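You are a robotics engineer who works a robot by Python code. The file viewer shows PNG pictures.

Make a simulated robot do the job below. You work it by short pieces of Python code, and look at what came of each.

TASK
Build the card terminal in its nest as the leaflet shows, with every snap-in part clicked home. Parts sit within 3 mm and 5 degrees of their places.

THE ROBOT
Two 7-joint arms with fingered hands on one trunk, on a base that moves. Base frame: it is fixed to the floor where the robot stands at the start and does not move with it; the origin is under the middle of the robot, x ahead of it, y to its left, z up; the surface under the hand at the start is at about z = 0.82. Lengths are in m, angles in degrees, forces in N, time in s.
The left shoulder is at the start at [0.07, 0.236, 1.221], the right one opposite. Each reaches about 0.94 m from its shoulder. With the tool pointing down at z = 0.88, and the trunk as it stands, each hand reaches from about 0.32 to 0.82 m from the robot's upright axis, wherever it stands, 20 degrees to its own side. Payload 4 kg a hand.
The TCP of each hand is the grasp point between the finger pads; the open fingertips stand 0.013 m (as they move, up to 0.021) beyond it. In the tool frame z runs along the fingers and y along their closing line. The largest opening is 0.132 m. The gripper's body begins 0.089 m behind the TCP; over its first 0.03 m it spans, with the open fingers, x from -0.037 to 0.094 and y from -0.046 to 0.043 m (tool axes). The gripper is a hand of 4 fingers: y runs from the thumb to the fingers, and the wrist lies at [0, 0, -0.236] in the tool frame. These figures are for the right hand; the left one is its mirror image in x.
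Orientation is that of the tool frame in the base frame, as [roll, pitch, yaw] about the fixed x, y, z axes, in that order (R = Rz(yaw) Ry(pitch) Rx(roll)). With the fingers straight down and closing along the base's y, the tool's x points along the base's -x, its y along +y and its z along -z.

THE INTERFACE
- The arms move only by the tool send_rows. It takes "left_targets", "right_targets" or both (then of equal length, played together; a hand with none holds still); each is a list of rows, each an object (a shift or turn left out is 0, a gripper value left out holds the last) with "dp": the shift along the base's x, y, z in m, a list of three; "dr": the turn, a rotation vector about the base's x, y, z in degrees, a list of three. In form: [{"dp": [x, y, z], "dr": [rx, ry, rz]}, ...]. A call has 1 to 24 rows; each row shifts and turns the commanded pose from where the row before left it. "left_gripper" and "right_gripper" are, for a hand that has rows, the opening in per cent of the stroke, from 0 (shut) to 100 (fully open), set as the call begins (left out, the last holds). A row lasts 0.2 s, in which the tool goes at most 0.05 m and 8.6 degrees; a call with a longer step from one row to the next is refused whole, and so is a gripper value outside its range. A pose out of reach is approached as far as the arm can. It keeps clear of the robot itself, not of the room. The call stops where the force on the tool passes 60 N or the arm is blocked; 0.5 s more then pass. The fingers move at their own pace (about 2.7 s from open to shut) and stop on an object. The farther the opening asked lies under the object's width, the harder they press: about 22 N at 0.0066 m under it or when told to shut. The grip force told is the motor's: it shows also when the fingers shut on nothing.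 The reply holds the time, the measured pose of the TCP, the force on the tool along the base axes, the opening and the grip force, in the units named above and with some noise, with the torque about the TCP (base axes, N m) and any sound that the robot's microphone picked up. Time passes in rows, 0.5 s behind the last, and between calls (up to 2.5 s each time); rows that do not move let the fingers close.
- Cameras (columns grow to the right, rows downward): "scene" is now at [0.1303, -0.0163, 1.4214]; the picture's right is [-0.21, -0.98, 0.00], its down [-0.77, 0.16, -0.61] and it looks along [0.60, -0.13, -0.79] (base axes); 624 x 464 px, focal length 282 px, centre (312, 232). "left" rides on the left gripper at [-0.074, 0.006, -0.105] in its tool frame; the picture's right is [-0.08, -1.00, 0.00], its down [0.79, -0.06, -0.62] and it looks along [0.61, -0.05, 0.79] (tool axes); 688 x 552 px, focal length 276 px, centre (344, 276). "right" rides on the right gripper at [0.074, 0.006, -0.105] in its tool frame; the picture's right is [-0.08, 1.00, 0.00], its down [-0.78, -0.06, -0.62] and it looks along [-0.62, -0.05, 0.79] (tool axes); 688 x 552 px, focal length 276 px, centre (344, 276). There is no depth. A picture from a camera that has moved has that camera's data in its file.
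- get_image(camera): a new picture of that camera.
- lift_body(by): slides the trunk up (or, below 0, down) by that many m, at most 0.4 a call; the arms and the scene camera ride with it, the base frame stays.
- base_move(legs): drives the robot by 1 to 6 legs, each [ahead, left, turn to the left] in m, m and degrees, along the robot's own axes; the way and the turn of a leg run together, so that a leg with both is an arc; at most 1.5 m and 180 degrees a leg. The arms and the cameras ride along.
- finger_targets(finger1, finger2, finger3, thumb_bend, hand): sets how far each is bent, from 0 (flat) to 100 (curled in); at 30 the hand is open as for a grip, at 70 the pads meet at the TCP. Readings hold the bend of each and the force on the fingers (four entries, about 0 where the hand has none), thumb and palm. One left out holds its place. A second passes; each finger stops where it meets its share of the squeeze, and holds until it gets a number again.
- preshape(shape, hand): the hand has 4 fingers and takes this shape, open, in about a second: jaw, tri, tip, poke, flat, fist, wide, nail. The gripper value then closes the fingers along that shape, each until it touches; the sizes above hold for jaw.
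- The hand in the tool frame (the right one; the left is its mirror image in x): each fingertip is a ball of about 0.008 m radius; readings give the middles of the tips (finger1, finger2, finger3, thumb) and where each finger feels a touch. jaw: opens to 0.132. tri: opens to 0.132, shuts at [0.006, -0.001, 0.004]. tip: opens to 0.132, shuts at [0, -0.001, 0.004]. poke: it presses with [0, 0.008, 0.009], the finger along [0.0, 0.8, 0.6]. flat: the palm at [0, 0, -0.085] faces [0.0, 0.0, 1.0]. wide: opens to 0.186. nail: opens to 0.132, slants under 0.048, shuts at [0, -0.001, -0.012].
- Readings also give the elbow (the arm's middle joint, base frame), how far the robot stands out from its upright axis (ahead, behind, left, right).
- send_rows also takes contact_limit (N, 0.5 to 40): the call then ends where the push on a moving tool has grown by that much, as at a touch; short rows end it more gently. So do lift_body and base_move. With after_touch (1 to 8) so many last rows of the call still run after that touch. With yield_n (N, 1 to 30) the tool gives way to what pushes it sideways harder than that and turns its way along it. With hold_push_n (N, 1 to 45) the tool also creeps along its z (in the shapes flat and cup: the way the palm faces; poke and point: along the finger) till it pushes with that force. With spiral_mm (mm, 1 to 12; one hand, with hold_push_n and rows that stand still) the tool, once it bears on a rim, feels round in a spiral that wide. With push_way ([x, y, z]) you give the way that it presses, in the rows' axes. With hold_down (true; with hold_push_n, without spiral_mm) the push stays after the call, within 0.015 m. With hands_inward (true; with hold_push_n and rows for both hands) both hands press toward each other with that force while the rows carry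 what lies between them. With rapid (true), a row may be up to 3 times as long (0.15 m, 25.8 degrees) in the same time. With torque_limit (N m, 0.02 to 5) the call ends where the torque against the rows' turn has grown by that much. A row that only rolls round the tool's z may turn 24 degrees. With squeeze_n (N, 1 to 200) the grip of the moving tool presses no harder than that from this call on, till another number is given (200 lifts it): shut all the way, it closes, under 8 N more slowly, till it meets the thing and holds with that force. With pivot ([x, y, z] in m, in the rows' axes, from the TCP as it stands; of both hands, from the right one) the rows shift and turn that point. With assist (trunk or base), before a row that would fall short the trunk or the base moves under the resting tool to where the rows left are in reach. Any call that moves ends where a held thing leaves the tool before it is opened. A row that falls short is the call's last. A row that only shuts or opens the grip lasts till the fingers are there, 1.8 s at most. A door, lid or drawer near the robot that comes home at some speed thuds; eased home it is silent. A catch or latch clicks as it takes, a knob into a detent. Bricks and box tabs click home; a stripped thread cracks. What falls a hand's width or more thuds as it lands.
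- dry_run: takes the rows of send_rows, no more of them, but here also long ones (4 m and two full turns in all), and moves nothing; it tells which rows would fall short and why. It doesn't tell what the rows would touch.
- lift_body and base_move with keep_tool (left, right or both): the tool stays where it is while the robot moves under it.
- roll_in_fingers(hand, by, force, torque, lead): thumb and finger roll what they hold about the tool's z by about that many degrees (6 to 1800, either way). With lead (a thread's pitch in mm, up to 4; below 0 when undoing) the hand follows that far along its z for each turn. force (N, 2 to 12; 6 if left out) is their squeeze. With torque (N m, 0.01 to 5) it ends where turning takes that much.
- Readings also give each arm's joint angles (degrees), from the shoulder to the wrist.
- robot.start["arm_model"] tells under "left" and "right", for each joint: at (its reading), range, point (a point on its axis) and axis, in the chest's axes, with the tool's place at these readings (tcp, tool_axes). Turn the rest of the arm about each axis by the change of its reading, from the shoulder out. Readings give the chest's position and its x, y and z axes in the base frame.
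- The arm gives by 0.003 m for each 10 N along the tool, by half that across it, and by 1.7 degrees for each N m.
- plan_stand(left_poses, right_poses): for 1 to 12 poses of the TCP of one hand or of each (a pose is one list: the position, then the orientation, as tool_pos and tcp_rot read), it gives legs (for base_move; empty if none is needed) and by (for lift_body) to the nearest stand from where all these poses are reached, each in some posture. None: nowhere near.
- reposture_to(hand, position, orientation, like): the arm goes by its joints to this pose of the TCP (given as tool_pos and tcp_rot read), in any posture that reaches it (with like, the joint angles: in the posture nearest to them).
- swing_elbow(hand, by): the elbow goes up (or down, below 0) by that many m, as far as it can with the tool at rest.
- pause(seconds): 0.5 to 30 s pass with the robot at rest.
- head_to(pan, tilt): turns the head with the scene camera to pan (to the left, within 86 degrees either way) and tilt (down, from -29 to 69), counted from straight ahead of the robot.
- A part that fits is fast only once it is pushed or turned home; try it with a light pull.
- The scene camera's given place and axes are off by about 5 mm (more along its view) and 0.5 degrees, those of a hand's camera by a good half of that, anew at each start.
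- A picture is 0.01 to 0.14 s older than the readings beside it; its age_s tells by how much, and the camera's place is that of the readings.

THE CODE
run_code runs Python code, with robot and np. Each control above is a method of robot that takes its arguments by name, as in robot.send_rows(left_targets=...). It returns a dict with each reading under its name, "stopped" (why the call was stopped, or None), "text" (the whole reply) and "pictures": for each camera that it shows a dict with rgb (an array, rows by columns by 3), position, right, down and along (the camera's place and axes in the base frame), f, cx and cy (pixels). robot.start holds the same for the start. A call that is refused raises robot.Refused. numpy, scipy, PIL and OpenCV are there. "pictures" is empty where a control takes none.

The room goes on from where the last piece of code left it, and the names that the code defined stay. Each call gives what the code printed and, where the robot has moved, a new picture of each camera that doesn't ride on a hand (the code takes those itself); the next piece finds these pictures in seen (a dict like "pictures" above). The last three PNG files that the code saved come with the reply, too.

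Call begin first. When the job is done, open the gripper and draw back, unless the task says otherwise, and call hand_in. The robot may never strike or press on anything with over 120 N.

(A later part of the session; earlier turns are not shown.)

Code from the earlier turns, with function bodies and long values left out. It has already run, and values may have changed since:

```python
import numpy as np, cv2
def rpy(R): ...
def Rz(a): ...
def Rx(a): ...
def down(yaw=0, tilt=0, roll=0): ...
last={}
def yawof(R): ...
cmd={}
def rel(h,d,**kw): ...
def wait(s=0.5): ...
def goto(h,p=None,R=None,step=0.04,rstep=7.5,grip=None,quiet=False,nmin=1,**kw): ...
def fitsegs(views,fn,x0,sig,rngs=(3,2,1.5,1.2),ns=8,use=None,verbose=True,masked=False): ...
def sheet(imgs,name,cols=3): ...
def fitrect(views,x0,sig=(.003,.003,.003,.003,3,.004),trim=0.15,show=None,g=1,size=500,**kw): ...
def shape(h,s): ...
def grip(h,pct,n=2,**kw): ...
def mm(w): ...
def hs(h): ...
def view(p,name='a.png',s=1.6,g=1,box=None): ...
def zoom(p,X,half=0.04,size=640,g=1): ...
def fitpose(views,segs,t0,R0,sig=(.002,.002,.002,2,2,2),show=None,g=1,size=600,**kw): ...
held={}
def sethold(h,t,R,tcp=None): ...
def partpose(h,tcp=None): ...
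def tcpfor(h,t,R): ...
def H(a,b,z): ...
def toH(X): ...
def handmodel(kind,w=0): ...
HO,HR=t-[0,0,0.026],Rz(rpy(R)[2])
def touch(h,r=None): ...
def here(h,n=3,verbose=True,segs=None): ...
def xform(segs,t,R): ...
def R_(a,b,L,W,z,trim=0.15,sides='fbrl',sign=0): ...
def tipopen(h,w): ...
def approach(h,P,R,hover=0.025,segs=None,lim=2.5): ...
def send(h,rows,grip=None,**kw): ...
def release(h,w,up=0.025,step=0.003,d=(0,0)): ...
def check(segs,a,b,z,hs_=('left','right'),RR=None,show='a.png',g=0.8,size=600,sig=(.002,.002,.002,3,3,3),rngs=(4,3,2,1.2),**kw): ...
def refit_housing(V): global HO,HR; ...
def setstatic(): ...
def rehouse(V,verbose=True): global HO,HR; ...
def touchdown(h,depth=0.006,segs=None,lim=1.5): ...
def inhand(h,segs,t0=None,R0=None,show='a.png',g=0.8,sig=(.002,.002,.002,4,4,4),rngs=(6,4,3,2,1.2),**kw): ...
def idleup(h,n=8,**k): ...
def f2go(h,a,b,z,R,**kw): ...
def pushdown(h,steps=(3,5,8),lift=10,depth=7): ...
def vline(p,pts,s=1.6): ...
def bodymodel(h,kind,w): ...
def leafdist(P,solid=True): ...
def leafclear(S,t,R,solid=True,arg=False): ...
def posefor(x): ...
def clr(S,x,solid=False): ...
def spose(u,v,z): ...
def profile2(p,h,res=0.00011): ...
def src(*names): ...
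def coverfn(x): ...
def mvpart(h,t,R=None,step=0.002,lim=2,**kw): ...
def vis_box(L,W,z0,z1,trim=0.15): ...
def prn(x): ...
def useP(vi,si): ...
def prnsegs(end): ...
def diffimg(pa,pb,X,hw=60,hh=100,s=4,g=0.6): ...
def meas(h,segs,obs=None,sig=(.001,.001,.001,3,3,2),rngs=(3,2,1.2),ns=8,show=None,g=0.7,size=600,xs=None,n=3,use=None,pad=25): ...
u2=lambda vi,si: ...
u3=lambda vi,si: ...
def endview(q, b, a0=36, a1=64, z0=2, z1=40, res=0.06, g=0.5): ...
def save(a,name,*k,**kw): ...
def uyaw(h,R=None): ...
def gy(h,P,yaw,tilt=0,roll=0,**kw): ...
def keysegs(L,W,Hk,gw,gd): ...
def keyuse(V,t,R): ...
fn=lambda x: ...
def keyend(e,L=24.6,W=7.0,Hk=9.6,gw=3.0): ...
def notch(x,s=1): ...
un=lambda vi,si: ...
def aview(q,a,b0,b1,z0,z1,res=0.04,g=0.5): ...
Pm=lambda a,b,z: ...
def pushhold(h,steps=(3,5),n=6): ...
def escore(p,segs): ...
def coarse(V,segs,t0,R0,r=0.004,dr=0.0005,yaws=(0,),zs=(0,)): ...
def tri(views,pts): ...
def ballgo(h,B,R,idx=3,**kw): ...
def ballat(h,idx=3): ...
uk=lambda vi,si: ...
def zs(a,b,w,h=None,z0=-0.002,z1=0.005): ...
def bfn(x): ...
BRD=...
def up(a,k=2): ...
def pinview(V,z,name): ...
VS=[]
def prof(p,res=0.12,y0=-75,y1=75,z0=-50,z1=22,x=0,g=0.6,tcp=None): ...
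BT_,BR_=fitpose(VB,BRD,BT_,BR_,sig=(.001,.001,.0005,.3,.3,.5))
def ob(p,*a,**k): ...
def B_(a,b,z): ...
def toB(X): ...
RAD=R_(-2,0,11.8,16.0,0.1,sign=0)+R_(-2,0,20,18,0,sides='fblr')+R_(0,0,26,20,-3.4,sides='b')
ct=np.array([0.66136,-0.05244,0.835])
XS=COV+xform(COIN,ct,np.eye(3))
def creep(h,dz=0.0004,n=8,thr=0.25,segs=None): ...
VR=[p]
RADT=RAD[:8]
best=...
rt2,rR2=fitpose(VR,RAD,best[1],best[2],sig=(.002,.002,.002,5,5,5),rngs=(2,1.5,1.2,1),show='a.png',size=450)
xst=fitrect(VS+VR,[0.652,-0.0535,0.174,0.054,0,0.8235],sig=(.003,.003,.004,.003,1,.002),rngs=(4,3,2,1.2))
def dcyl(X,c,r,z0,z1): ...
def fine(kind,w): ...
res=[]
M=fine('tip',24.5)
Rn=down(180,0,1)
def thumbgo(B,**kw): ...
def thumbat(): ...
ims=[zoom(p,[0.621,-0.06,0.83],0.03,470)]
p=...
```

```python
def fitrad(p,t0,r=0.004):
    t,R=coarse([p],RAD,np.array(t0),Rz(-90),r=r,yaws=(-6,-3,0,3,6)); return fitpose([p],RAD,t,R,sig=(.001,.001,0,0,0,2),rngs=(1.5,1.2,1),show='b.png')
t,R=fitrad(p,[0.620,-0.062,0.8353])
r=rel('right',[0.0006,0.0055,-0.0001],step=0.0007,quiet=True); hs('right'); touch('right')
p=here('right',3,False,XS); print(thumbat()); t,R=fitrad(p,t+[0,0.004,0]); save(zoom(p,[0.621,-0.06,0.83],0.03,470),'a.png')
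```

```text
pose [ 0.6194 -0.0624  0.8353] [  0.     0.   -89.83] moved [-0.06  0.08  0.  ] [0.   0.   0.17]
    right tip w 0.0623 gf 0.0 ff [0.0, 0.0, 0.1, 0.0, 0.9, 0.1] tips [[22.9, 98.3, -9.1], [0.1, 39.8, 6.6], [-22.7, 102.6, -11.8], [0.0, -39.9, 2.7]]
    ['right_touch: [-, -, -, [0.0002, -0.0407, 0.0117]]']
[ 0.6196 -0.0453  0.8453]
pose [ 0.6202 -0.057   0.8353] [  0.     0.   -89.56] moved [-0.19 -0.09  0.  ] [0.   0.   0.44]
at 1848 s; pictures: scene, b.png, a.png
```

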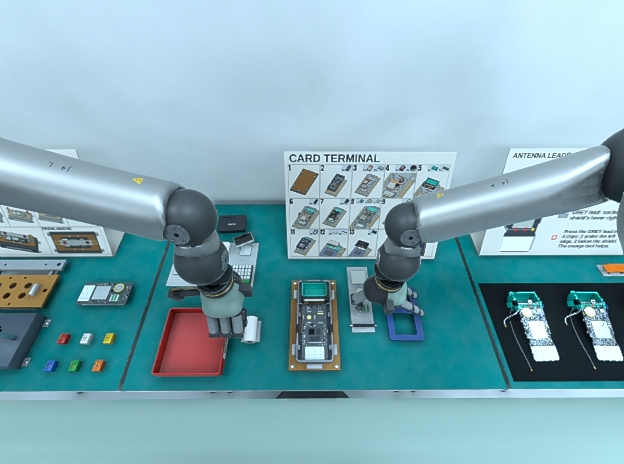

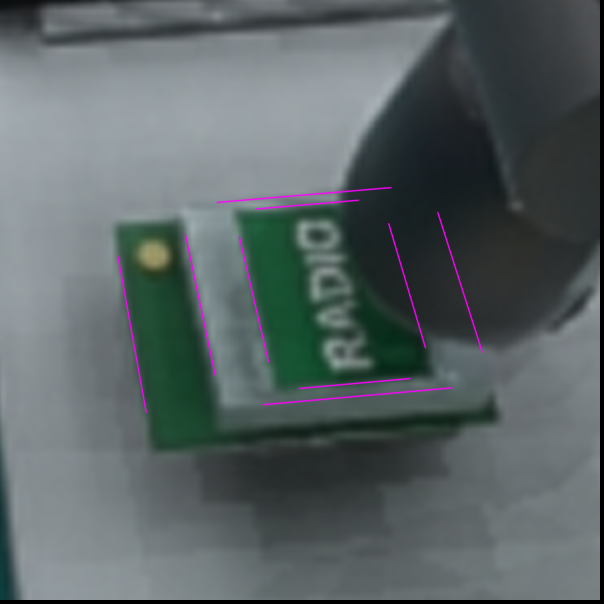

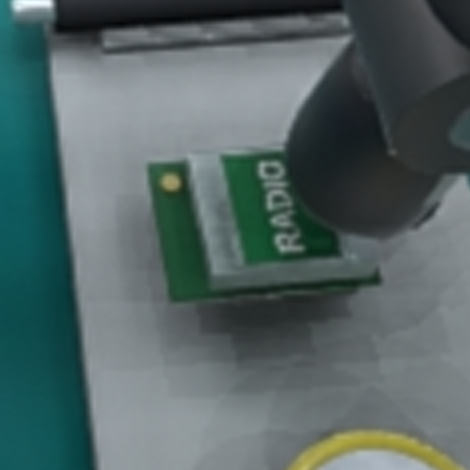

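```python
rel('right',[0,0,0.004],step=0.001,quiet=True); rel('right',[0,0.01,0.016],step=0.006,quiet=True)
tipopen('right',34); hs('right')
p=here('right',3,False,XS); rt,rR=fitrad(p,t,0.002)
Rn=down(180+(rpy(rR)[2]+90),0,2)
tp=np.array(last['right_fingertips']); mid=np.array([0,-0.0002,0.0042])
PG=np.array([rt[0],rt[1]+0.001,0.8343])-Rn@mid
p,ok=approach('right',PG,Rn,hover=0.016,segs=XS+xform(RAD,rt,rR),lim=1.5); touch('right')
view(p,'a.png',1.8,0.7); save(zoom(p,rt,0.03),'b.png')
```

```text
right tip w 0.0355 gf 0.0 ff [0.0, 0.0, 0.1, 0.1, 0.0, 0.0] tips [[23.6, 100.0, -8.9], [0.3, 25.1, 4.8], [-23.0, 100.9, -10.6], [-0.2, -27.1, 3.1]]
pose [ 0.6202 -0.0567  0.8353] [  0.     0.   -90.04] moved [-0.06  0.28  0.  ] [ 0.    0.   -0.04]
right loc: pts 1/5 edges 137 corr [-0.3  0.6 -0.4] sd [0.05 0.05 0.07] tcp [ 0.6198 -0.0564  0.8546] [  1.78   0.08 179.99]
   >> stopped in row 3 (right hand): the force on the tool changed by as much as was asked; the commanded pose now lies on the row's line, as far along as the tool got
approach ok False err [-1.61 -1.04  1.03] sd [0.04 0.04 0.07]
    right tip w 0.0337 gf 0.2 ff [0.0, 0.0, 0.0, 0.1, 2.8, 0.1] tips [[23.2, 99.0, -9.2], [0.3, 25.1, 4.8], [-23.0, 100.9, -10.6], [0.0, -25.9, 3.5]]
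    ['right_mean force: [0.58, 0.06, 2.39]', 'right_touch: [-, -, -, [-0.0003, -0.0296, 0.0151]]']
at 1859 s; pictures: scene, a.png, b.png
```

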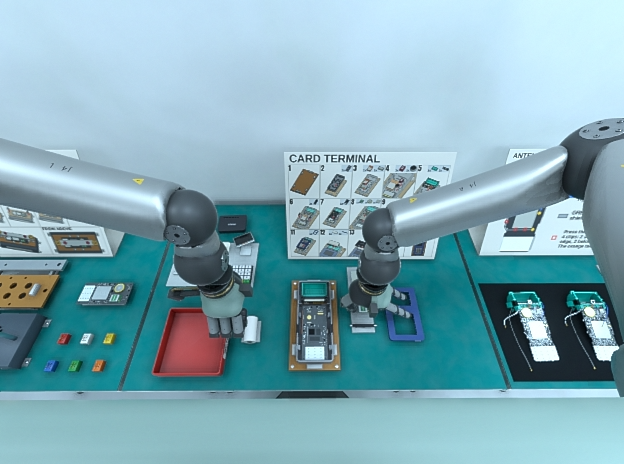

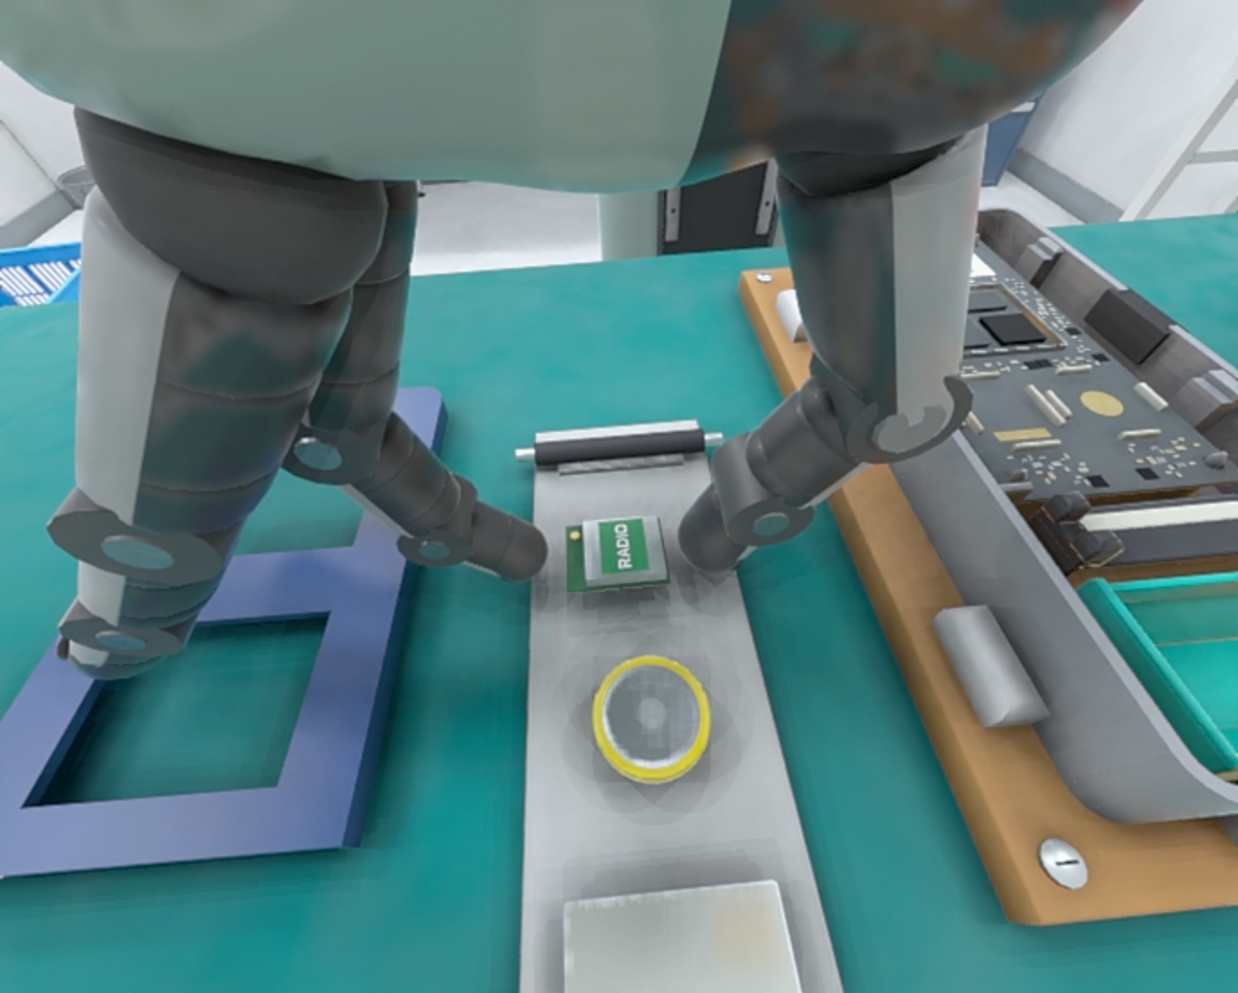

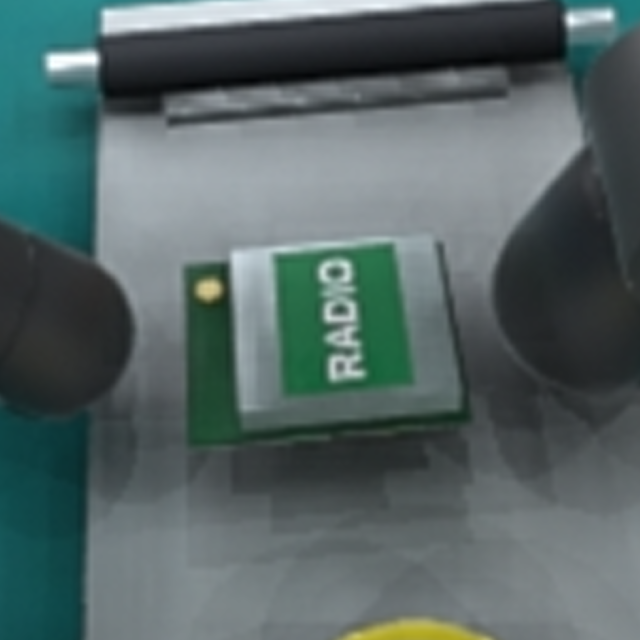

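```python
Rn=down(180+(rpy(rR)[2]+90),0,0.6)
zt=0.8229+0.0159
goto('right',[rt[0],rt[1]+0.0007,zt+0.0012],Rn,quiet=True,step=0.002); p=here('right',3,False,XS); print((p['true'][0]-rt)*1e3)
goto('right',[rt[0],rt[1]+0.0007,zt+0.0006],Rn,quiet=True,step=0.002); p=here('right',3,False,XS); print((p['true'][0]-rt)*1e3)
p=creep('right',dz=0.0003,thr=0.2,segs=XS); print((p['true'][0]-rt)*1e3,yawof(p['true'][1]))
r=grip('right',mm(16),8,squeeze_n=3.5); hs('right'); touch('right',r)
p=here('right',3,False,XS); hs('right'); touch('right'); print((p['true'][0]-rt)*1e3)
t,R=fitrad(p,rt,0.002); sethold('right',t,R); print(held['right'][0]*1e3)
```

```text
[2.235  2.1428 5.3208]
[-1.6473 -0.8943  3.2236]
    right tip w 0.0345 gf 0.1 ff [0.0, 0.0, 0.0, 0.1, 1.8, 0.0] tips [[23.2, 99.0, -9.2], [0.3, 25.1, 4.8], [-23.0, 100.9, -10.6], [-0.7, -26.0, 3.7]]
    ['right_mean force: [0.04, -0.53, 1.18]', 'right_touch: [-, -, -, [0.0003, -0.029, 0.0136]]']
[-1.8048 -0.7797  3.1424] [  0.6013  -0.0177 179.8989]
    right tip w 0.0209 gf 4.0 ff [0.0, 3.5, 0.1, 0.0, 5.7, 0.1] tips [[23.4, 88.8, -2.5], [-0.4, 19.1, 4.4], [-23.3, 95.3, -4.9], [0.1, -20.2, 4.8]]
    ['right_mean force: [0.12, 0.85, 2.11]', 'right_touch: [-, [-0.0001, 0.0126, 0.0049], -, [-0.0006, -0.0171, 0.008]]']
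    right tip w 0.0209 gf 3.9 ff [0.0, 3.4, 0.0, 0.1, 5.7, 0.1] tips [[22.5, 88.3, -1.3], [-0.4, 19.1, 4.4], [-23.3, 95.3, -4.9], [0.1, -20.2, 4.8]]
    ['right_mean force: [0.39, 1.34, 2.03]', 'right_touch: [-, [-0.0003, 0.0128, 0.0049], -, [0.0008, -0.017, 0.0081]]']
[-1.6213 -0.3405  3.4577]
pose [ 0.6212 -0.0576  0.8353] [  0.     0.   -89.66] moved [-0.44  0.13  0.  ] [0.   0.   0.34]
[2.6799 0.518  3.4599]
at 1866 s; pictures: scene, b.png
```

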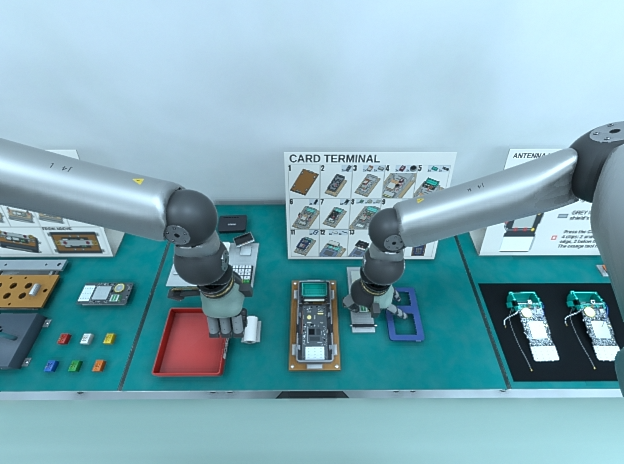

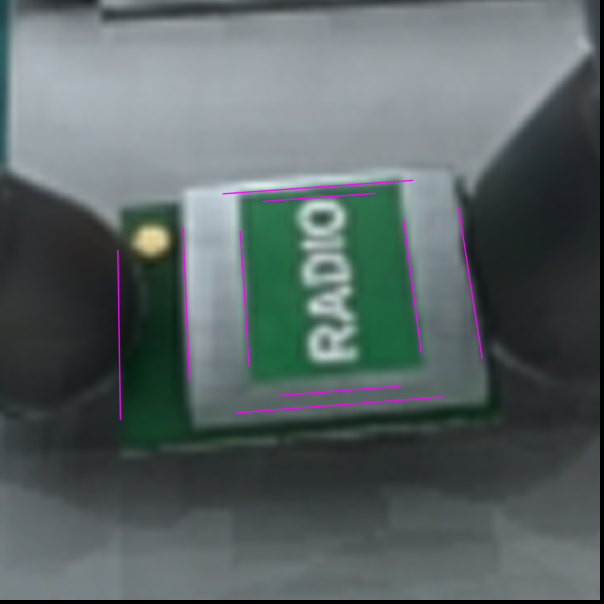

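```python
t,R=fitpose([p],RAD,np.array([0.6200,-0.0576,0.8353]),Rz(-89.7),sig=(.001,.001,0,0,0,2),rngs=(1.5,1.2,1)); sethold('right',t,R); print(held['right'][0]*1e3)
MR=dict(xs=XS,sig=(.001,.001,.0002,1,1,2),rngs=(1.3,1.1,1))
rel('right',[0,0,0.0035],step=0.0007,quiet=True); V,t,R=meas('right',RAD,**MR); hs('right'); touch('right')
rel('right',[0,0,0.003],quiet=True); rel('right',[0,0,-0.003],quiet=True); rel('right',[0.004,0.002,0],quiet=True); rel('right',[-0.004,0,0],quiet=True); wait(3)
V,t,R=meas('right',RAD,show='a.png',**MR); hs('right'); touch('right'); print(t,held['right'][0]*1e3)
```

```text
pose [ 0.6201 -0.0576  0.8353] [  0.    0.  -89.5] moved [ 0.15 -0.01  0.  ] [0.  0.  0.2]
[1.5804 0.5153 3.4605]
   part H [  30.33 -127.64    9.21] rpy [  1.17   0.47 -89.44] | slip [ 0.06 -0.13  0.09] [ 0.6 -1.2 -0. ] | tcp [  28.7 -127.    12.6] ff [0.0, 3.9, 0.1, 0.0, 4.0, 0.1]
    right tip w 0.0206 gf 3.7 ff [0.0, 3.9, 0.1, 0.0, 4.0, 0.1] tips [[22.5, 88.3, -1.3], [-0.4, 19.1, 4.4], [-23.3, 95.3, -4.9], [0.1, -20.2, 4.8]]
    ['right_mean force: [0.04, 0.03, -0.46]', 'right_touch: [-, [-0.0006, 0.013, 0.0044], -, [0.0002, -0.0127, 0.0035]]']
   part H [  30.42 -125.68    8.94] rpy [  1.23   0.82 -89.49] | slip [ 0.07 -0.    0.09] [ 0.3 -0.1 -0.1] | tcp [  28.7 -125.    12.2] ff [0.0, 3.9, 0.0, 0.0, 4.0, 0.0]
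    right tip w 0.0206 gf 3.4 ff [0.0, 3.9, 0.0, 0.0, 4.0, 0.0] tips [[22.5, 88.3, -1.3], [-0.4, 19.1, 4.4], [-23.3, 95.3, -4.9], [0.1, -20.2, 4.8]]
    ['right_mean force: [0.25, -0.23, -0.01]', 'right_touch: [-, [-0.0005, 0.0125, 0.0049], -, [0.0002, -0.0129, 0.0045]]']
[ 0.6202 -0.0568  0.8383] [1.7075 0.6514 3.2806]
at 1873 s; pictures: scene, a.png
```

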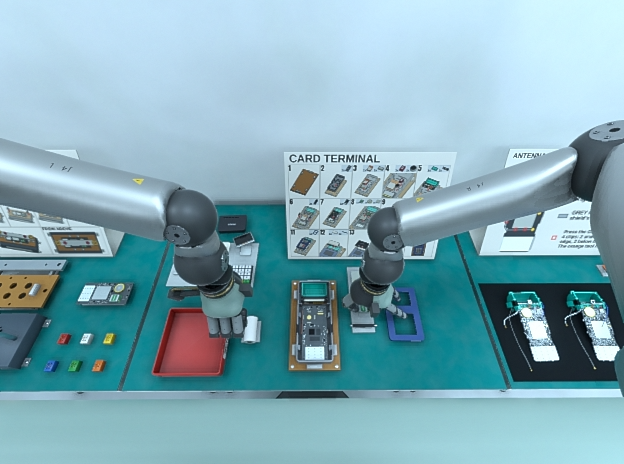

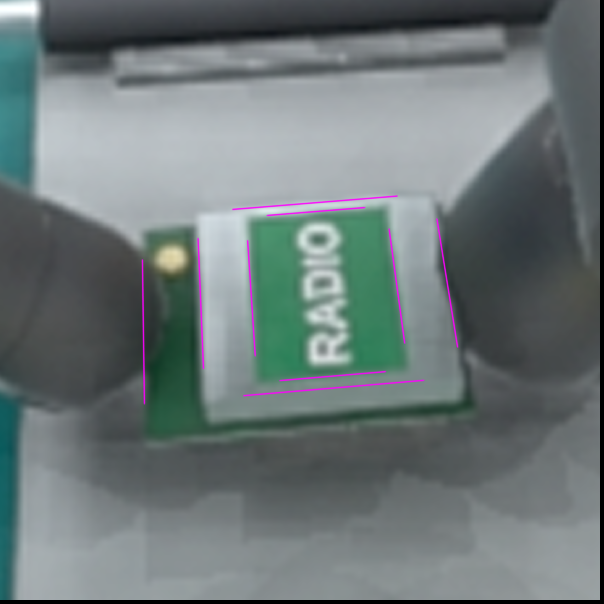

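```python
shape('left','jaw'); goto('left',[0.594,0.235,0.895],down(90),quiet=True,step=0.02)
goto('right',[0.62,-0.055,0.877],None,step=0.004,quiet=True); hs('right')
SEATR=(34.0,-15.1)
Rr=BR_
P,Rt=tcpfor('right',B_(*SEATR,27),Rr); print(P,yawof(Rt))
r=goto('right',P,Rt,step=0.005,rstep=3.5); hs('right')
RIBS=[s for a,b,L,W in[(19.9,-15.1,1.4,12),(48.1,-15.1,1.4,12),(34,-4,15.6,1.4),(34,-26.2,15.6,1.4),(20.55,12.85,1.4,10),(47.45,12.85,1.4,10),(34,-0.6,10,1.4),(34,26.3,10,1.4)] for s in R_(a,b,L,W,1.9,sides='fb' if L<W else 'lr')]
XB=xform(BRD,BT_,BR_)
V,t,R=meas('right',RAD,obs='left',xs=XB,sig=(.001,.001,.0003,1,1,2),rngs=(1.3,1.1,1),show='a.png'); print(toB(t)); view(V[0],'b.png',1.8,0.7); view(V[1],'c.png',1.8,0.7)
```

```text
right tip w 0.0206 gf 4.0 ff [0.0, 4.0, 0.0, 0.0, 3.9, 0.1] tips [[22.5, 88.3, -1.3], [-0.4, 19.1, 4.4], [-23.3, 95.3, -4.9], [0.1, -20.2, 4.8]]
[0.5937 0.0524 0.8762] [  1.1641  -1.2053 -90.1878]
right t=1884.4 pos [0.5945 0.0522 0.8772] rot [  0.8  -1.3 -90.3] F [-0.3  0.3 -0.9] w 0.0206 gf 3.8 stop None
    right tip w 0.0206 gf 3.8 ff [0.1, 3.8, 0.0, 0.0, 4.0, 0.0] tips [[22.5, 88.3, -1.3], [-0.4, 19.1, 4.4], [-23.3, 95.3, -4.9], [0.1, -20.2, 4.8]]
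   part H [  5.64 -15.79  43.79] rpy [-1.52  0.78 -0.21] | slip [ 0.   -0.45 -0.82] [-1.5  0.3 -0.2] | tcp [  4.9 -17.   47.9] ff [0.1, 3.9, 0.1, 0.0, 3.8, 0.0]
[ 35.1727 -15.9389  27.2007]
at 1885 s; pictures: scene, a.png, b.png, c.png
```

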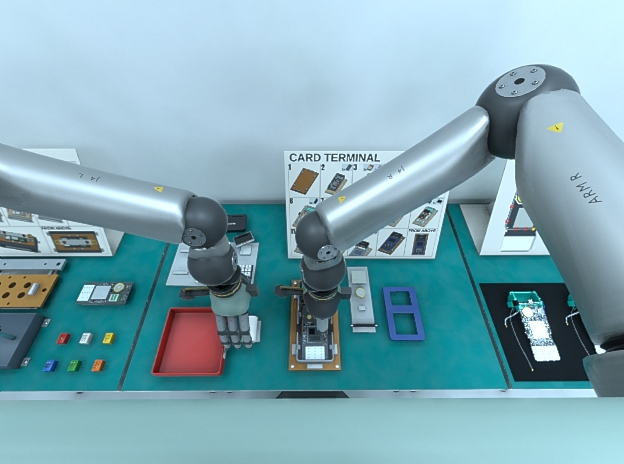

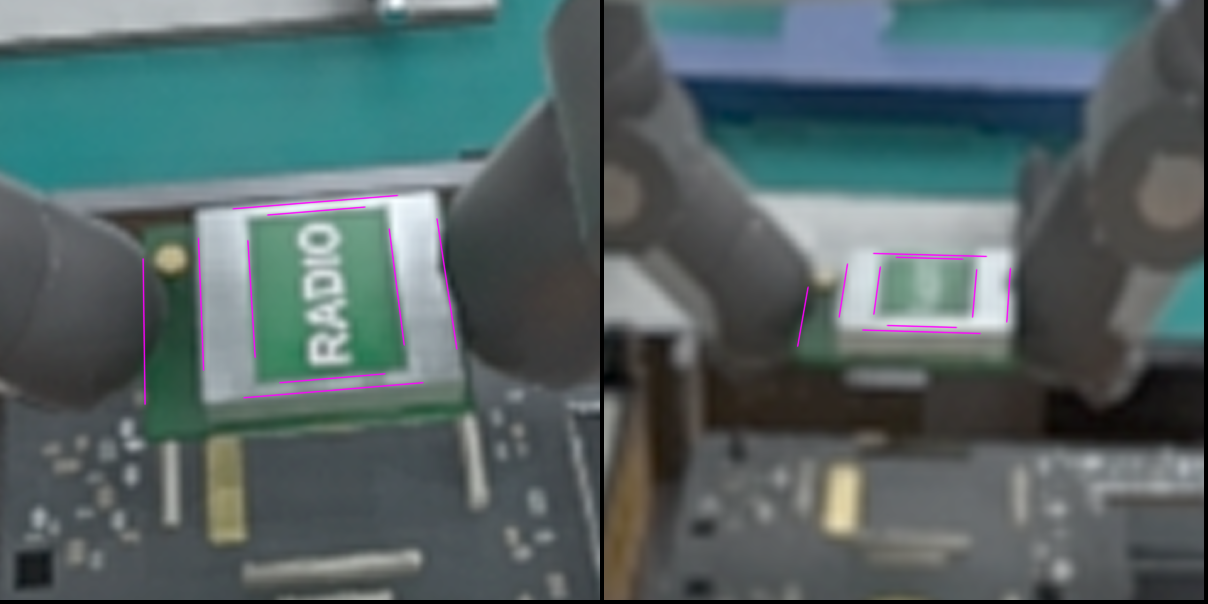

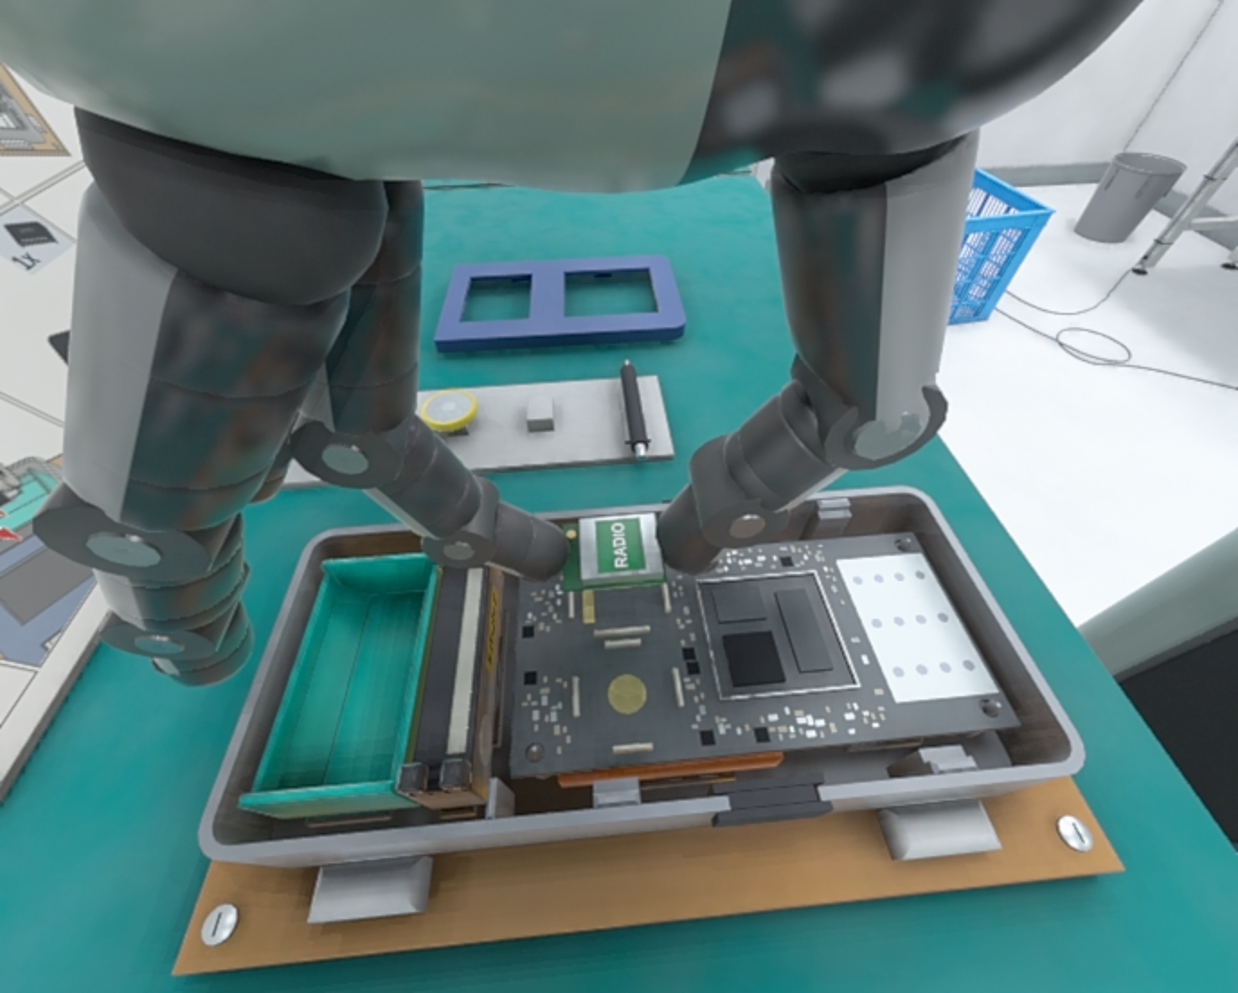

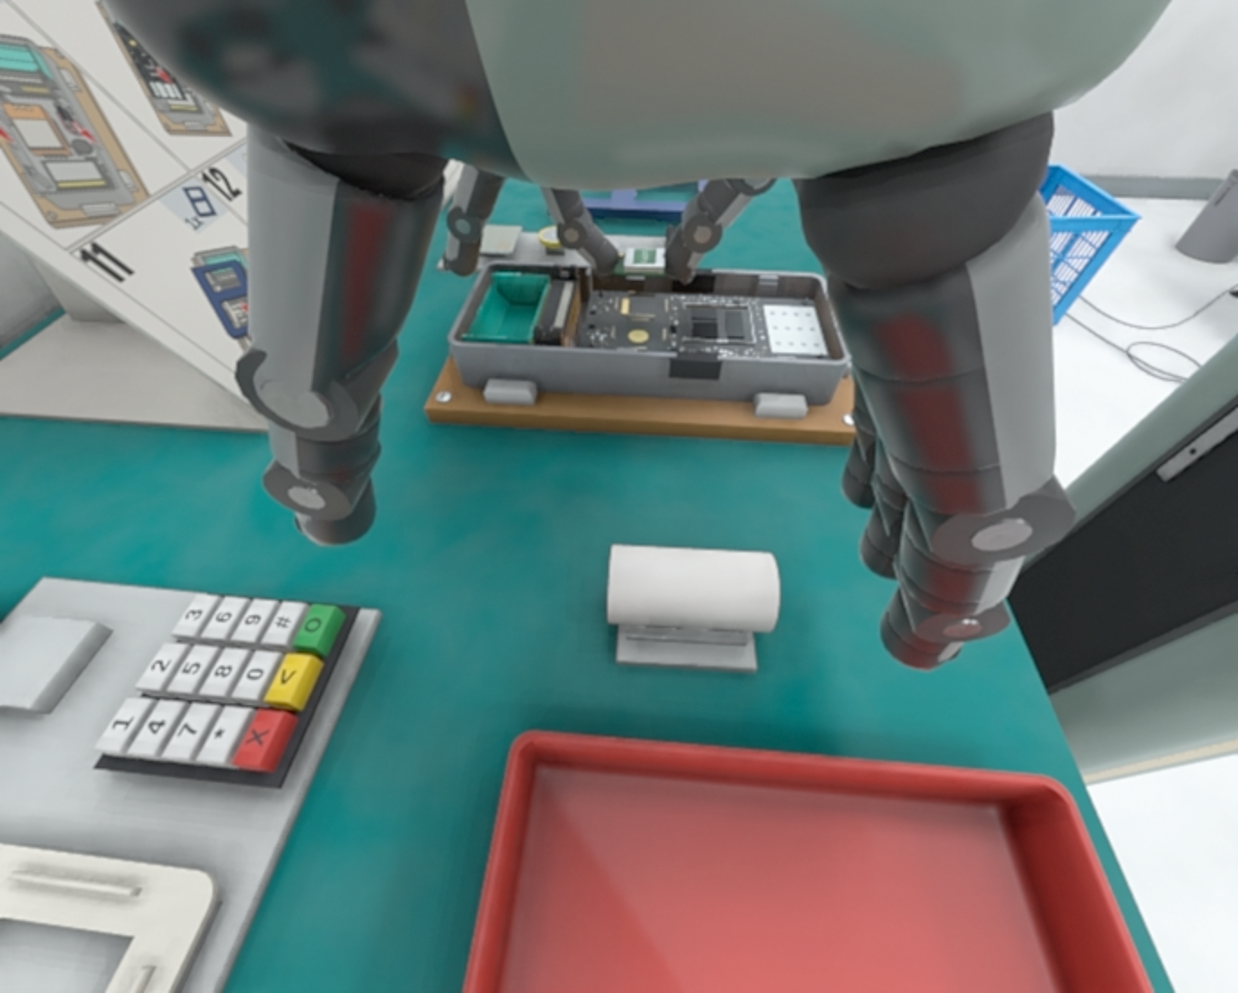

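```python
Rh=down(180+0.0,0,0.6).T@Rz(-89.5)
held['right']=(np.array([1.62,0.58,3.4])/1000,Rh)
MR=dict(xs=XB,sig=(.001,.001,0,0,0,2),rngs=(1.3,1.1,1))
def rep(t,R): print('      board frame',toB(t).round(2),rpy(BR_.T@R).round(2))
V,t,R=meas('right',RAD,**MR); rep(t,R)
mvpart('right',B_(*SEATR,20),BR_); V,t,R=meas('right',RAD,**MR); rep(t,R)
e=toB(t)[:2]-SEATR
mvpart('right',B_(*(SEATR+0.3*e),16),BR_,step=0.001); V,t,R=meas('right',RAD,show='a.png',**MR); rep(t,R); hs('right')
sheet([ob(V[0],15,55,-32,5,toB(t)[2],res=0.07,g=0.7),ob(V[0],15,55,-32,5,2,res=0.07,g=0.7)],'b.png')
```

```text
part H [  5.64 -15.39  44.47] rpy [-1.27 -0.18  0.15] | slip [0.09 0.08 0.  ] [ 0.   0.  -0.1] | tcp [  4.9 -17.   47.9] ff [0.0, 3.8, 0.0, 0.0, 3.9, 0.0]
      board frame [ 35.17 -15.54  27.89] [-1.33 -0.31  0.02]
   part H [  4.86 -14.85  36.2 ] rpy [ 0.11 -0.09  0.12] | slip [-0.02 -0.02  0.  ] [0. 0. 0.] | tcp [  4.2 -16.5  39.6] ff [0.1, 3.9, 0.1, 0.1, 3.9, 0.1]
      board frame [ 34.41 -15.01  19.61] [ 0.06 -0.22 -0.01]
   part H [  4.41 -15.21  32.81] rpy [ 0.02 -0.02  0.06] | slip [-0.   -0.01  0.  ] [ 0.   0.  -0.1] | tcp [  3.7 -16.9  36.2] ff [0.0, 4.0, 0.0, 0.0, 3.9, 0.0]
      board frame [ 33.97 -15.36  16.22] [-0.03 -0.14 -0.07]
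    right tip w 0.0206 gf 3.5 ff [0.0, 4.0, 0.0, 0.0, 3.9, 0.0] tips [[22.5, 88.3, -1.3], [-0.4, 19.1, 4.4], [-23.3, 95.3, -4.9], [0.1, -20.2, 4.8]]
at 1890 s; pictures: scene, a.png, b.png
```

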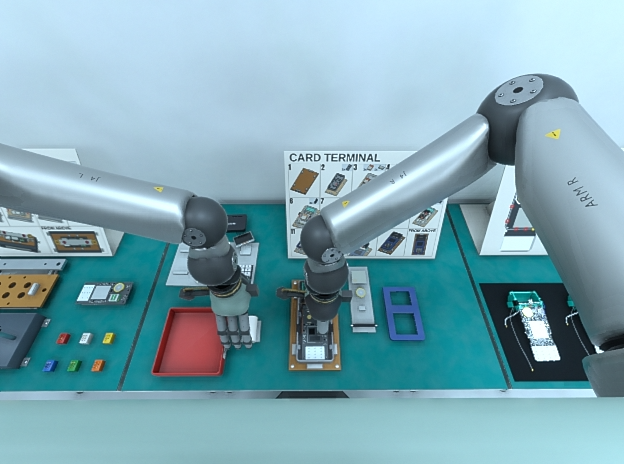

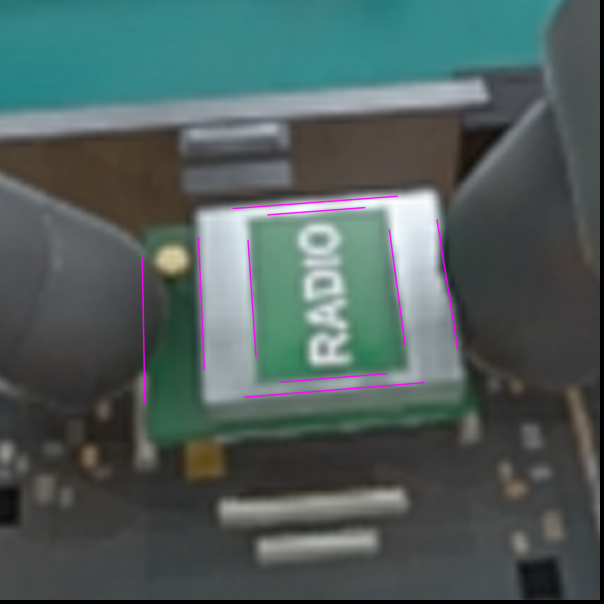

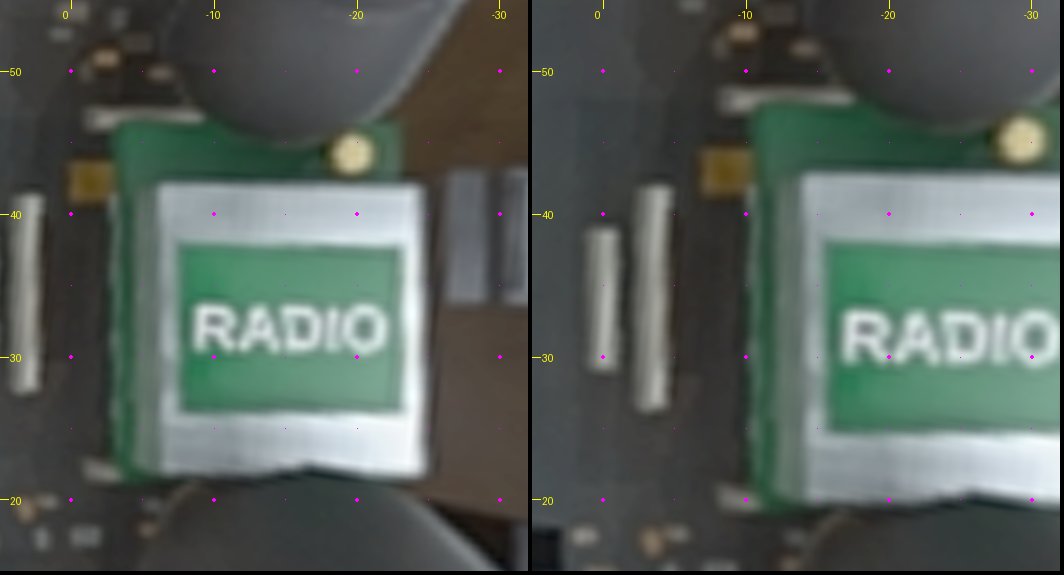

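```python
f0=np.array(last['right_finger forces'])
for i in range(12):
    r=rel('right',[0,0.00003,-0.0004],quiet=True); ff=np.array(last['right_finger forces']); tl=[l for l in r['text'].split('\n') if 'right_touch' in l]
    tc=last.get('right_touch'); 
    if np.abs(ff-f0).max()>0.45: break
print(i,ff,tl)
V,t,R=meas('right',RAD,show='a.png',**MR); rep(t,R); hs('right'); touch('right')
```

```text
7 [0.  4.1 0.  0.1 4.6 0. ] ['right_touch: [-, [0.0004, 0.0139, 0.0057], -, [0.0, -0.014, 0.005]]']
   part H [  4.61 -16.12  29.06] rpy [ 0.03 -0.17 -0.04] | slip [ 0.07 -0.01  0.  ] [ 0.   0.  -0.1] | tcp [  3.8 -17.8  32.5] ff [0.1, 4.0, 0.0, 0.0, 4.5, 0.0]
      board frame [ 34.17 -16.29  12.48] [-0.03 -0.29 -0.17]
    right tip w 0.0205 gf 3.7 ff [0.1, 4.0, 0.0, 0.0, 4.5, 0.0] tips [[22.5, 88.3, -1.3], [-0.4, 19.1, 4.4], [-23.3, 95.3, -4.9], [0.1, -20.2, 4.8]]
    ['right_mean force: [0.09, -0.13, 0.37]', 'right_touch: [-, [-0.0004, 0.0134, 0.0049], -, [-0.0001, -0.0132, 0.0047]]']
at 1894 s; pictures: scene, a.png
```

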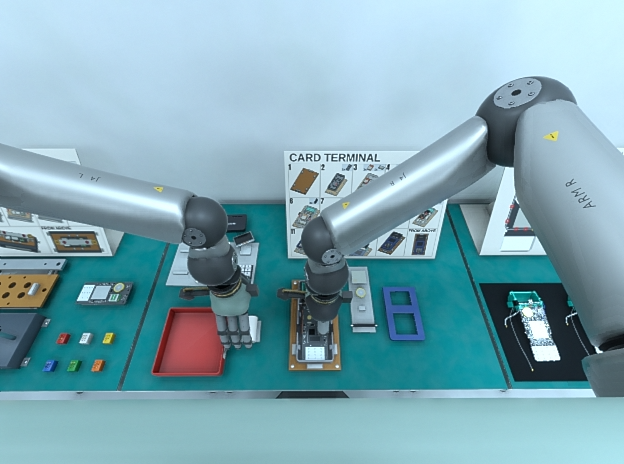

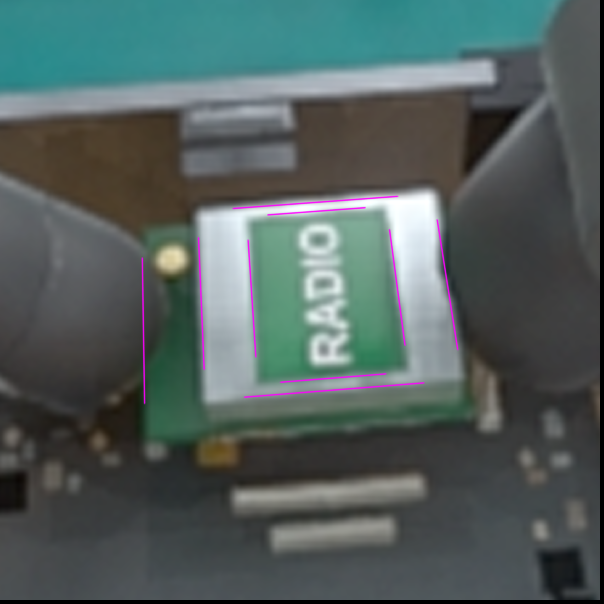

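```python
def align(h,segs,tgt,Rt,M,tol=0.25,n=6,gain=0.7,ztol=0.6):
    for k in range(n):
        t,R=partpose(h); e=(np.array(tgt)-t)*1e3
        if np.abs(e[:2]).max()<tol and abs(e[2])<ztol: break
        r=rel(h,gain*e/1000,quiet=True,step=0.0005)
        V,t,R=meas(h,segs,**M); print('      err',((t-tgt)*1e3).round(2))
    return partpose(h)
t,R=align('right',RAD,B_(*SEATR,12.9),BR_,MR); rep(t,R); hs('right')
```

```text
part H [  4.57 -15.47  29.37] rpy [ 0.03 -0.16 -0.  ] | slip [-0.03  0.01  0.  ] [0. 0. 0.] | tcp [  3.8 -17.1  32.8] ff [0.0, 4.0, 0.0, 0.0, 4.1, 0.0]
      err [ 0.13 -0.53 -0.12]
   part H [  4.73 -14.81  29.65] rpy [ 0.1  -0.01 -0.09] | slip [ 0.   -0.01  0.  ] [ 0.  0. -0.] | tcp [  4.  -16.5  33. ] ff [0.0, 4.0, 0.0, 0.0, 4.1, 0.0]
      err [0.3  0.13 0.16]
   part H [  4.7  -14.8   29.63] rpy [ 0.1  -0.01 -0.04] | slip [-0.  0.  0.] [0. 0. 0.] | tcp [  4.  -16.5  33. ] ff [0.0, 4.0, 0.1, 0.0, 4.0, 0.1]
      err [0.26 0.14 0.14]
   part H [  4.81 -15.14  29.05] rpy [ 0.11 -0.   -0.09] | slip [ 0.02 -0.    0.  ] [ 0.  0. -0.] | tcp [  4.1 -16.8  32.4] ff [0.0, 4.0, 0.0, 0.0, 4.3, 0.0]
      err [ 0.37 -0.2  -0.44]
   part H [  4.11 -14.88  29.66] rpy [ 0.03 -0.06 -0.11] | slip [ 0.02 -0.    0.  ] [ 0.  0. -0.] | tcp [  3.3 -16.5  33. ] ff [0.0, 4.1, 0.0, 0.1, 4.1, 0.0]
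      err [-0.32  0.06  0.17]
   part H [  3.37 -14.99  29.93] rpy [ 0.13 -0.07  0.02] | slip [-0.    0.01  0.  ] [0. 0. 0.] | tcp [  2.6 -16.7  33.3] ff [0.1, 4.1, 0.0, 0.0, 4.0, 0.0]
      err [-1.06 -0.05  0.44]
      board frame [ 32.94 -15.15  13.34] [ 0.07 -0.19 -0.11]
    right tip w 0.0204 gf 3.5 ff [0.1, 4.1, 0.0, 0.0, 4.0, 0.0] tips [[22.5, 88.3, -1.3], [-0.4, 19.1, 4.4], [-23.3, 95.3, -4.9], [0.1, -20.2, 4.8]]
at 1900 s; pictures: scene
```

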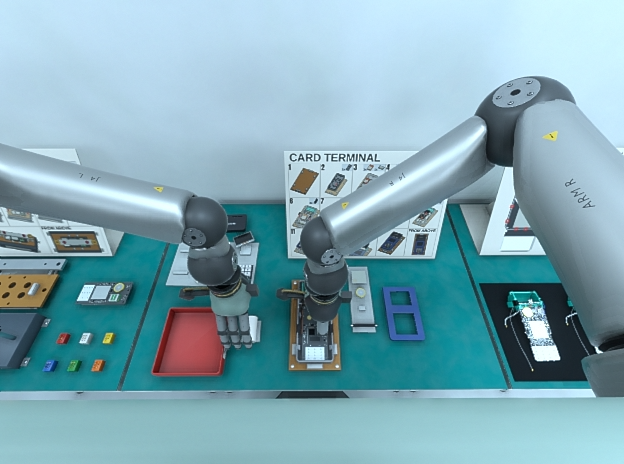

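```python
tgt=B_(*SEATR,12.9)
t,R=align('right',RAD,tgt,BR_,MR,tol=0.3,n=10); rep(t,R)
if np.abs((t-tgt)[:2]).max()<0.00032:
    r=grip('right',mm(29),4); hs('right')
    p=here('right',3,False,XB)
    t,R=coarse([p],RAD,B_(*SEATR,5.3),BR_,r=0.003,yaws=(-4,0,4)); t,R=fitpose([p],RAD,t,R,sig=(.001,.001,.0005,3,3,2),rngs=(1.5,1.2,1),show='a.png'); rep(t,R)
    save(zoom(p,B_(*SEATR,4),0.03,800,0.7),'b.png')
```

```text
part H [  4.24 -15.32  29.26] rpy [ 0.13 -0.07  0.03] | slip [-0.  0.  0.] [0. 0. 0.] | tcp [  3.5 -17.   32.6] ff [0.0, 4.0, 0.0, 0.0, 4.1, 0.1]
      err [-0.19 -0.38 -0.23]
   part H [  4.47 -14.68  29.54] rpy [ 0.13 -0.07  0.03] | slip [-0. -0.  0.] [0. 0. 0.] | tcp [  3.7 -16.4  32.9] ff [0.1, 4.1, 0.0, 0.1, 4.0, 0.1]
      err [0.04 0.26 0.05]
      board frame [ 34.04 -14.84  12.95] [ 0.08 -0.2  -0.1 ]
    right tip w 0.0284 gf 0.1 ff [0.0, 0.0, 0.1, 0.0, 4.4, 0.1] tips [[22.5, 88.3, -1.3], [0.3, 23.0, 5.7], [-23.3, 95.3, -4.9], [0.1, -21.9, 2.9]]
pose [0.594  0.0539 0.8516] [ 0.35 -3.17 -0.  ] moved [0.16 0.33 0.36] [ 0.18 -3.31  3.97]
      board frame [ 33.66 -15.26   5.66] [ 0.29 -3.3  -0.03]
at 1905 s; pictures: scene, a.png, b.png
```

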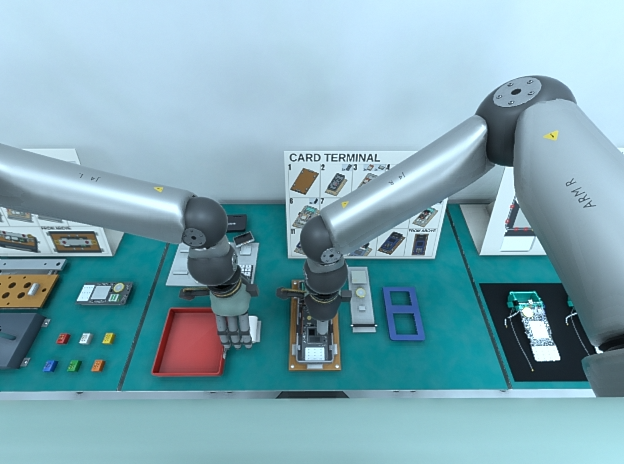

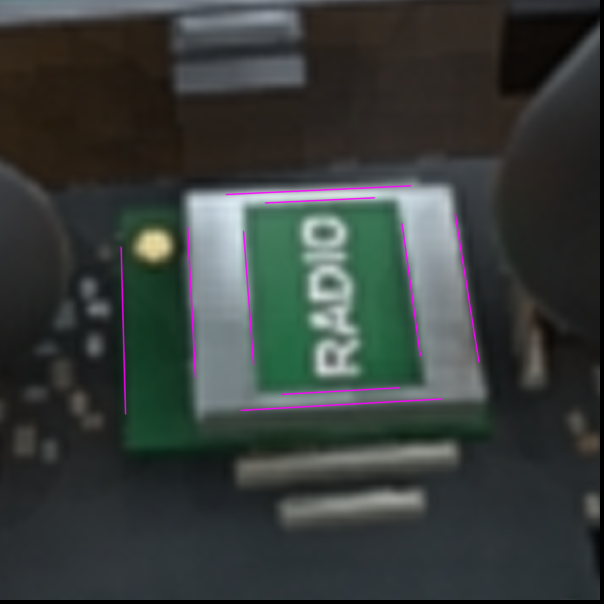

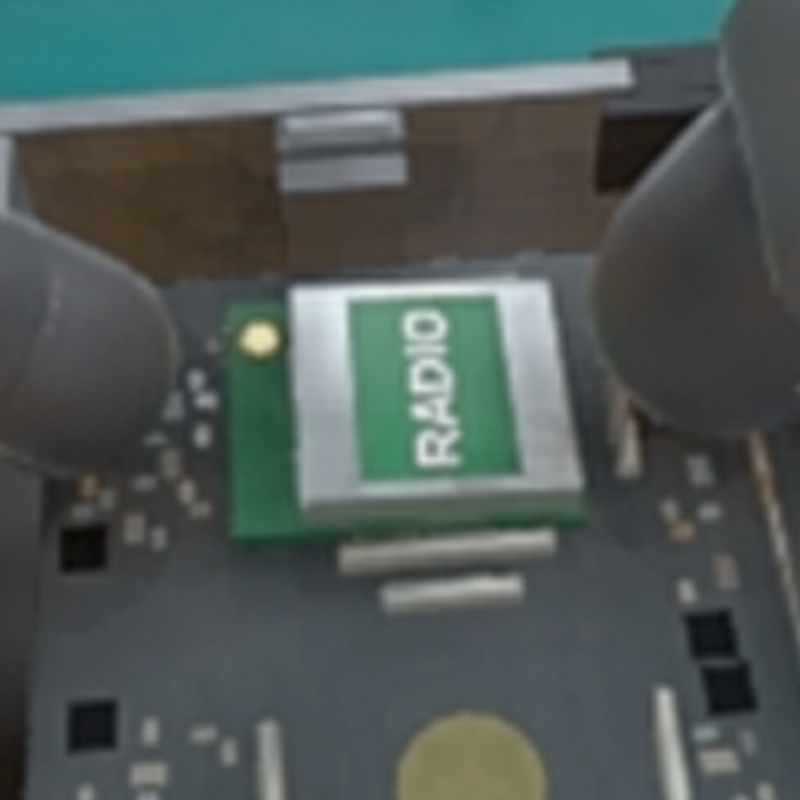

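```python
rel('right',[0.0012,0,0.001],step=0.0005,quiet=True); hs('right')
rel('right',[0,0,0.016],step=0.003,quiet=True); hs('right')
tipopen('right',60)
VB=[here('right',3)]
goto('right',H(5,-10,52),down(180),quiet=True,step=0.015); VB.append(here('right',3))
goto('right',H(5,-10,52),down(90),quiet=True,step=0.015); VB.append(here('right',3))
rehouse(VB); BT_,BR_=fitpose(VB,BRD,BT_,BR_,sig=(.001,.001,.0005,.3,.3,.5)); print(toH(BT_),rpy(HR.T@BR_))
t,R=fitpose(VB,RAD,B_(35.5,-15.1,6.2),R,sig=(.001,.001,.001,3,3,2),rngs=(2,1.5,1.2,1),show='a.png'); rep(t,R)
sheet([zoom(p,B_(*SEATR,4),0.025,600,0.7) for p in VB],'b.png')
```

```text
right tip w 0.0266 gf 0.0 ff [0.0, 0.1, 0.1, 0.0, 4.3, 0.1] tips [[22.5, 88.3, -1.3], [0.3, 23.0, 5.7], [-23.3, 95.3, -4.9], [-0.2, -24.3, 3.9]]
    right tip w 0.03 gf 0.0 ff [0.0, 0.2, 0.0, 0.0, 0.1, 0.0] tips [[23.9, 102.6, -12.2], [-0.3, 22.1, 4.9], [-23.2, 102.4, -11.7], [-0.4, -23.7, 2.9]]
right loc: pts 9/18 edges 46 corr [-0.  -0.6  0.4] sd [0.13 0.05 0.12] tcp [0.5949 0.0522 0.8797] [  0.68   0.11 -90.29]
right loc: pts 6/16 edges 74 corr [ 0.3 -0.2 -0.6] sd [0.11 0.06 0.12] tcp [0.5947 0.0601 0.881 ] [  -0.01   -0.18 -179.88]
right loc: pts 60/70 edges 69 corr [ 0.1  0.5 -0.3] sd [0.16 0.06 0.1 ] tcp [0.595  0.0587 0.8809] [ 0.08  0.22 90.03]
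pose [0.5901 0.0691 0.8293] [ 0.    0.   -0.16] moved [0.16 0.18 0.  ] [ 0.    0.   -0.06]
pose [0.558  0.0693 0.846 ] [ 0.1   0.25 -0.16] moved [-2.38  0.2   0.01] [ 0.04  0.12 -0.2 ]
[-32.1702   0.0734  16.6854] [ 0.0967  0.2455 -0.0006]
pose [0.5941 0.0538 0.851 ] [-0.3  -4.14  0.55] moved [ 0.67 -0.26 -0.97] [-0.64 -0.97  0.51]
      board frame [ 36.17 -15.36   5.23] [-0.4  -4.38  0.72]
at 1916 s; pictures: scene, a.png, b.png
```

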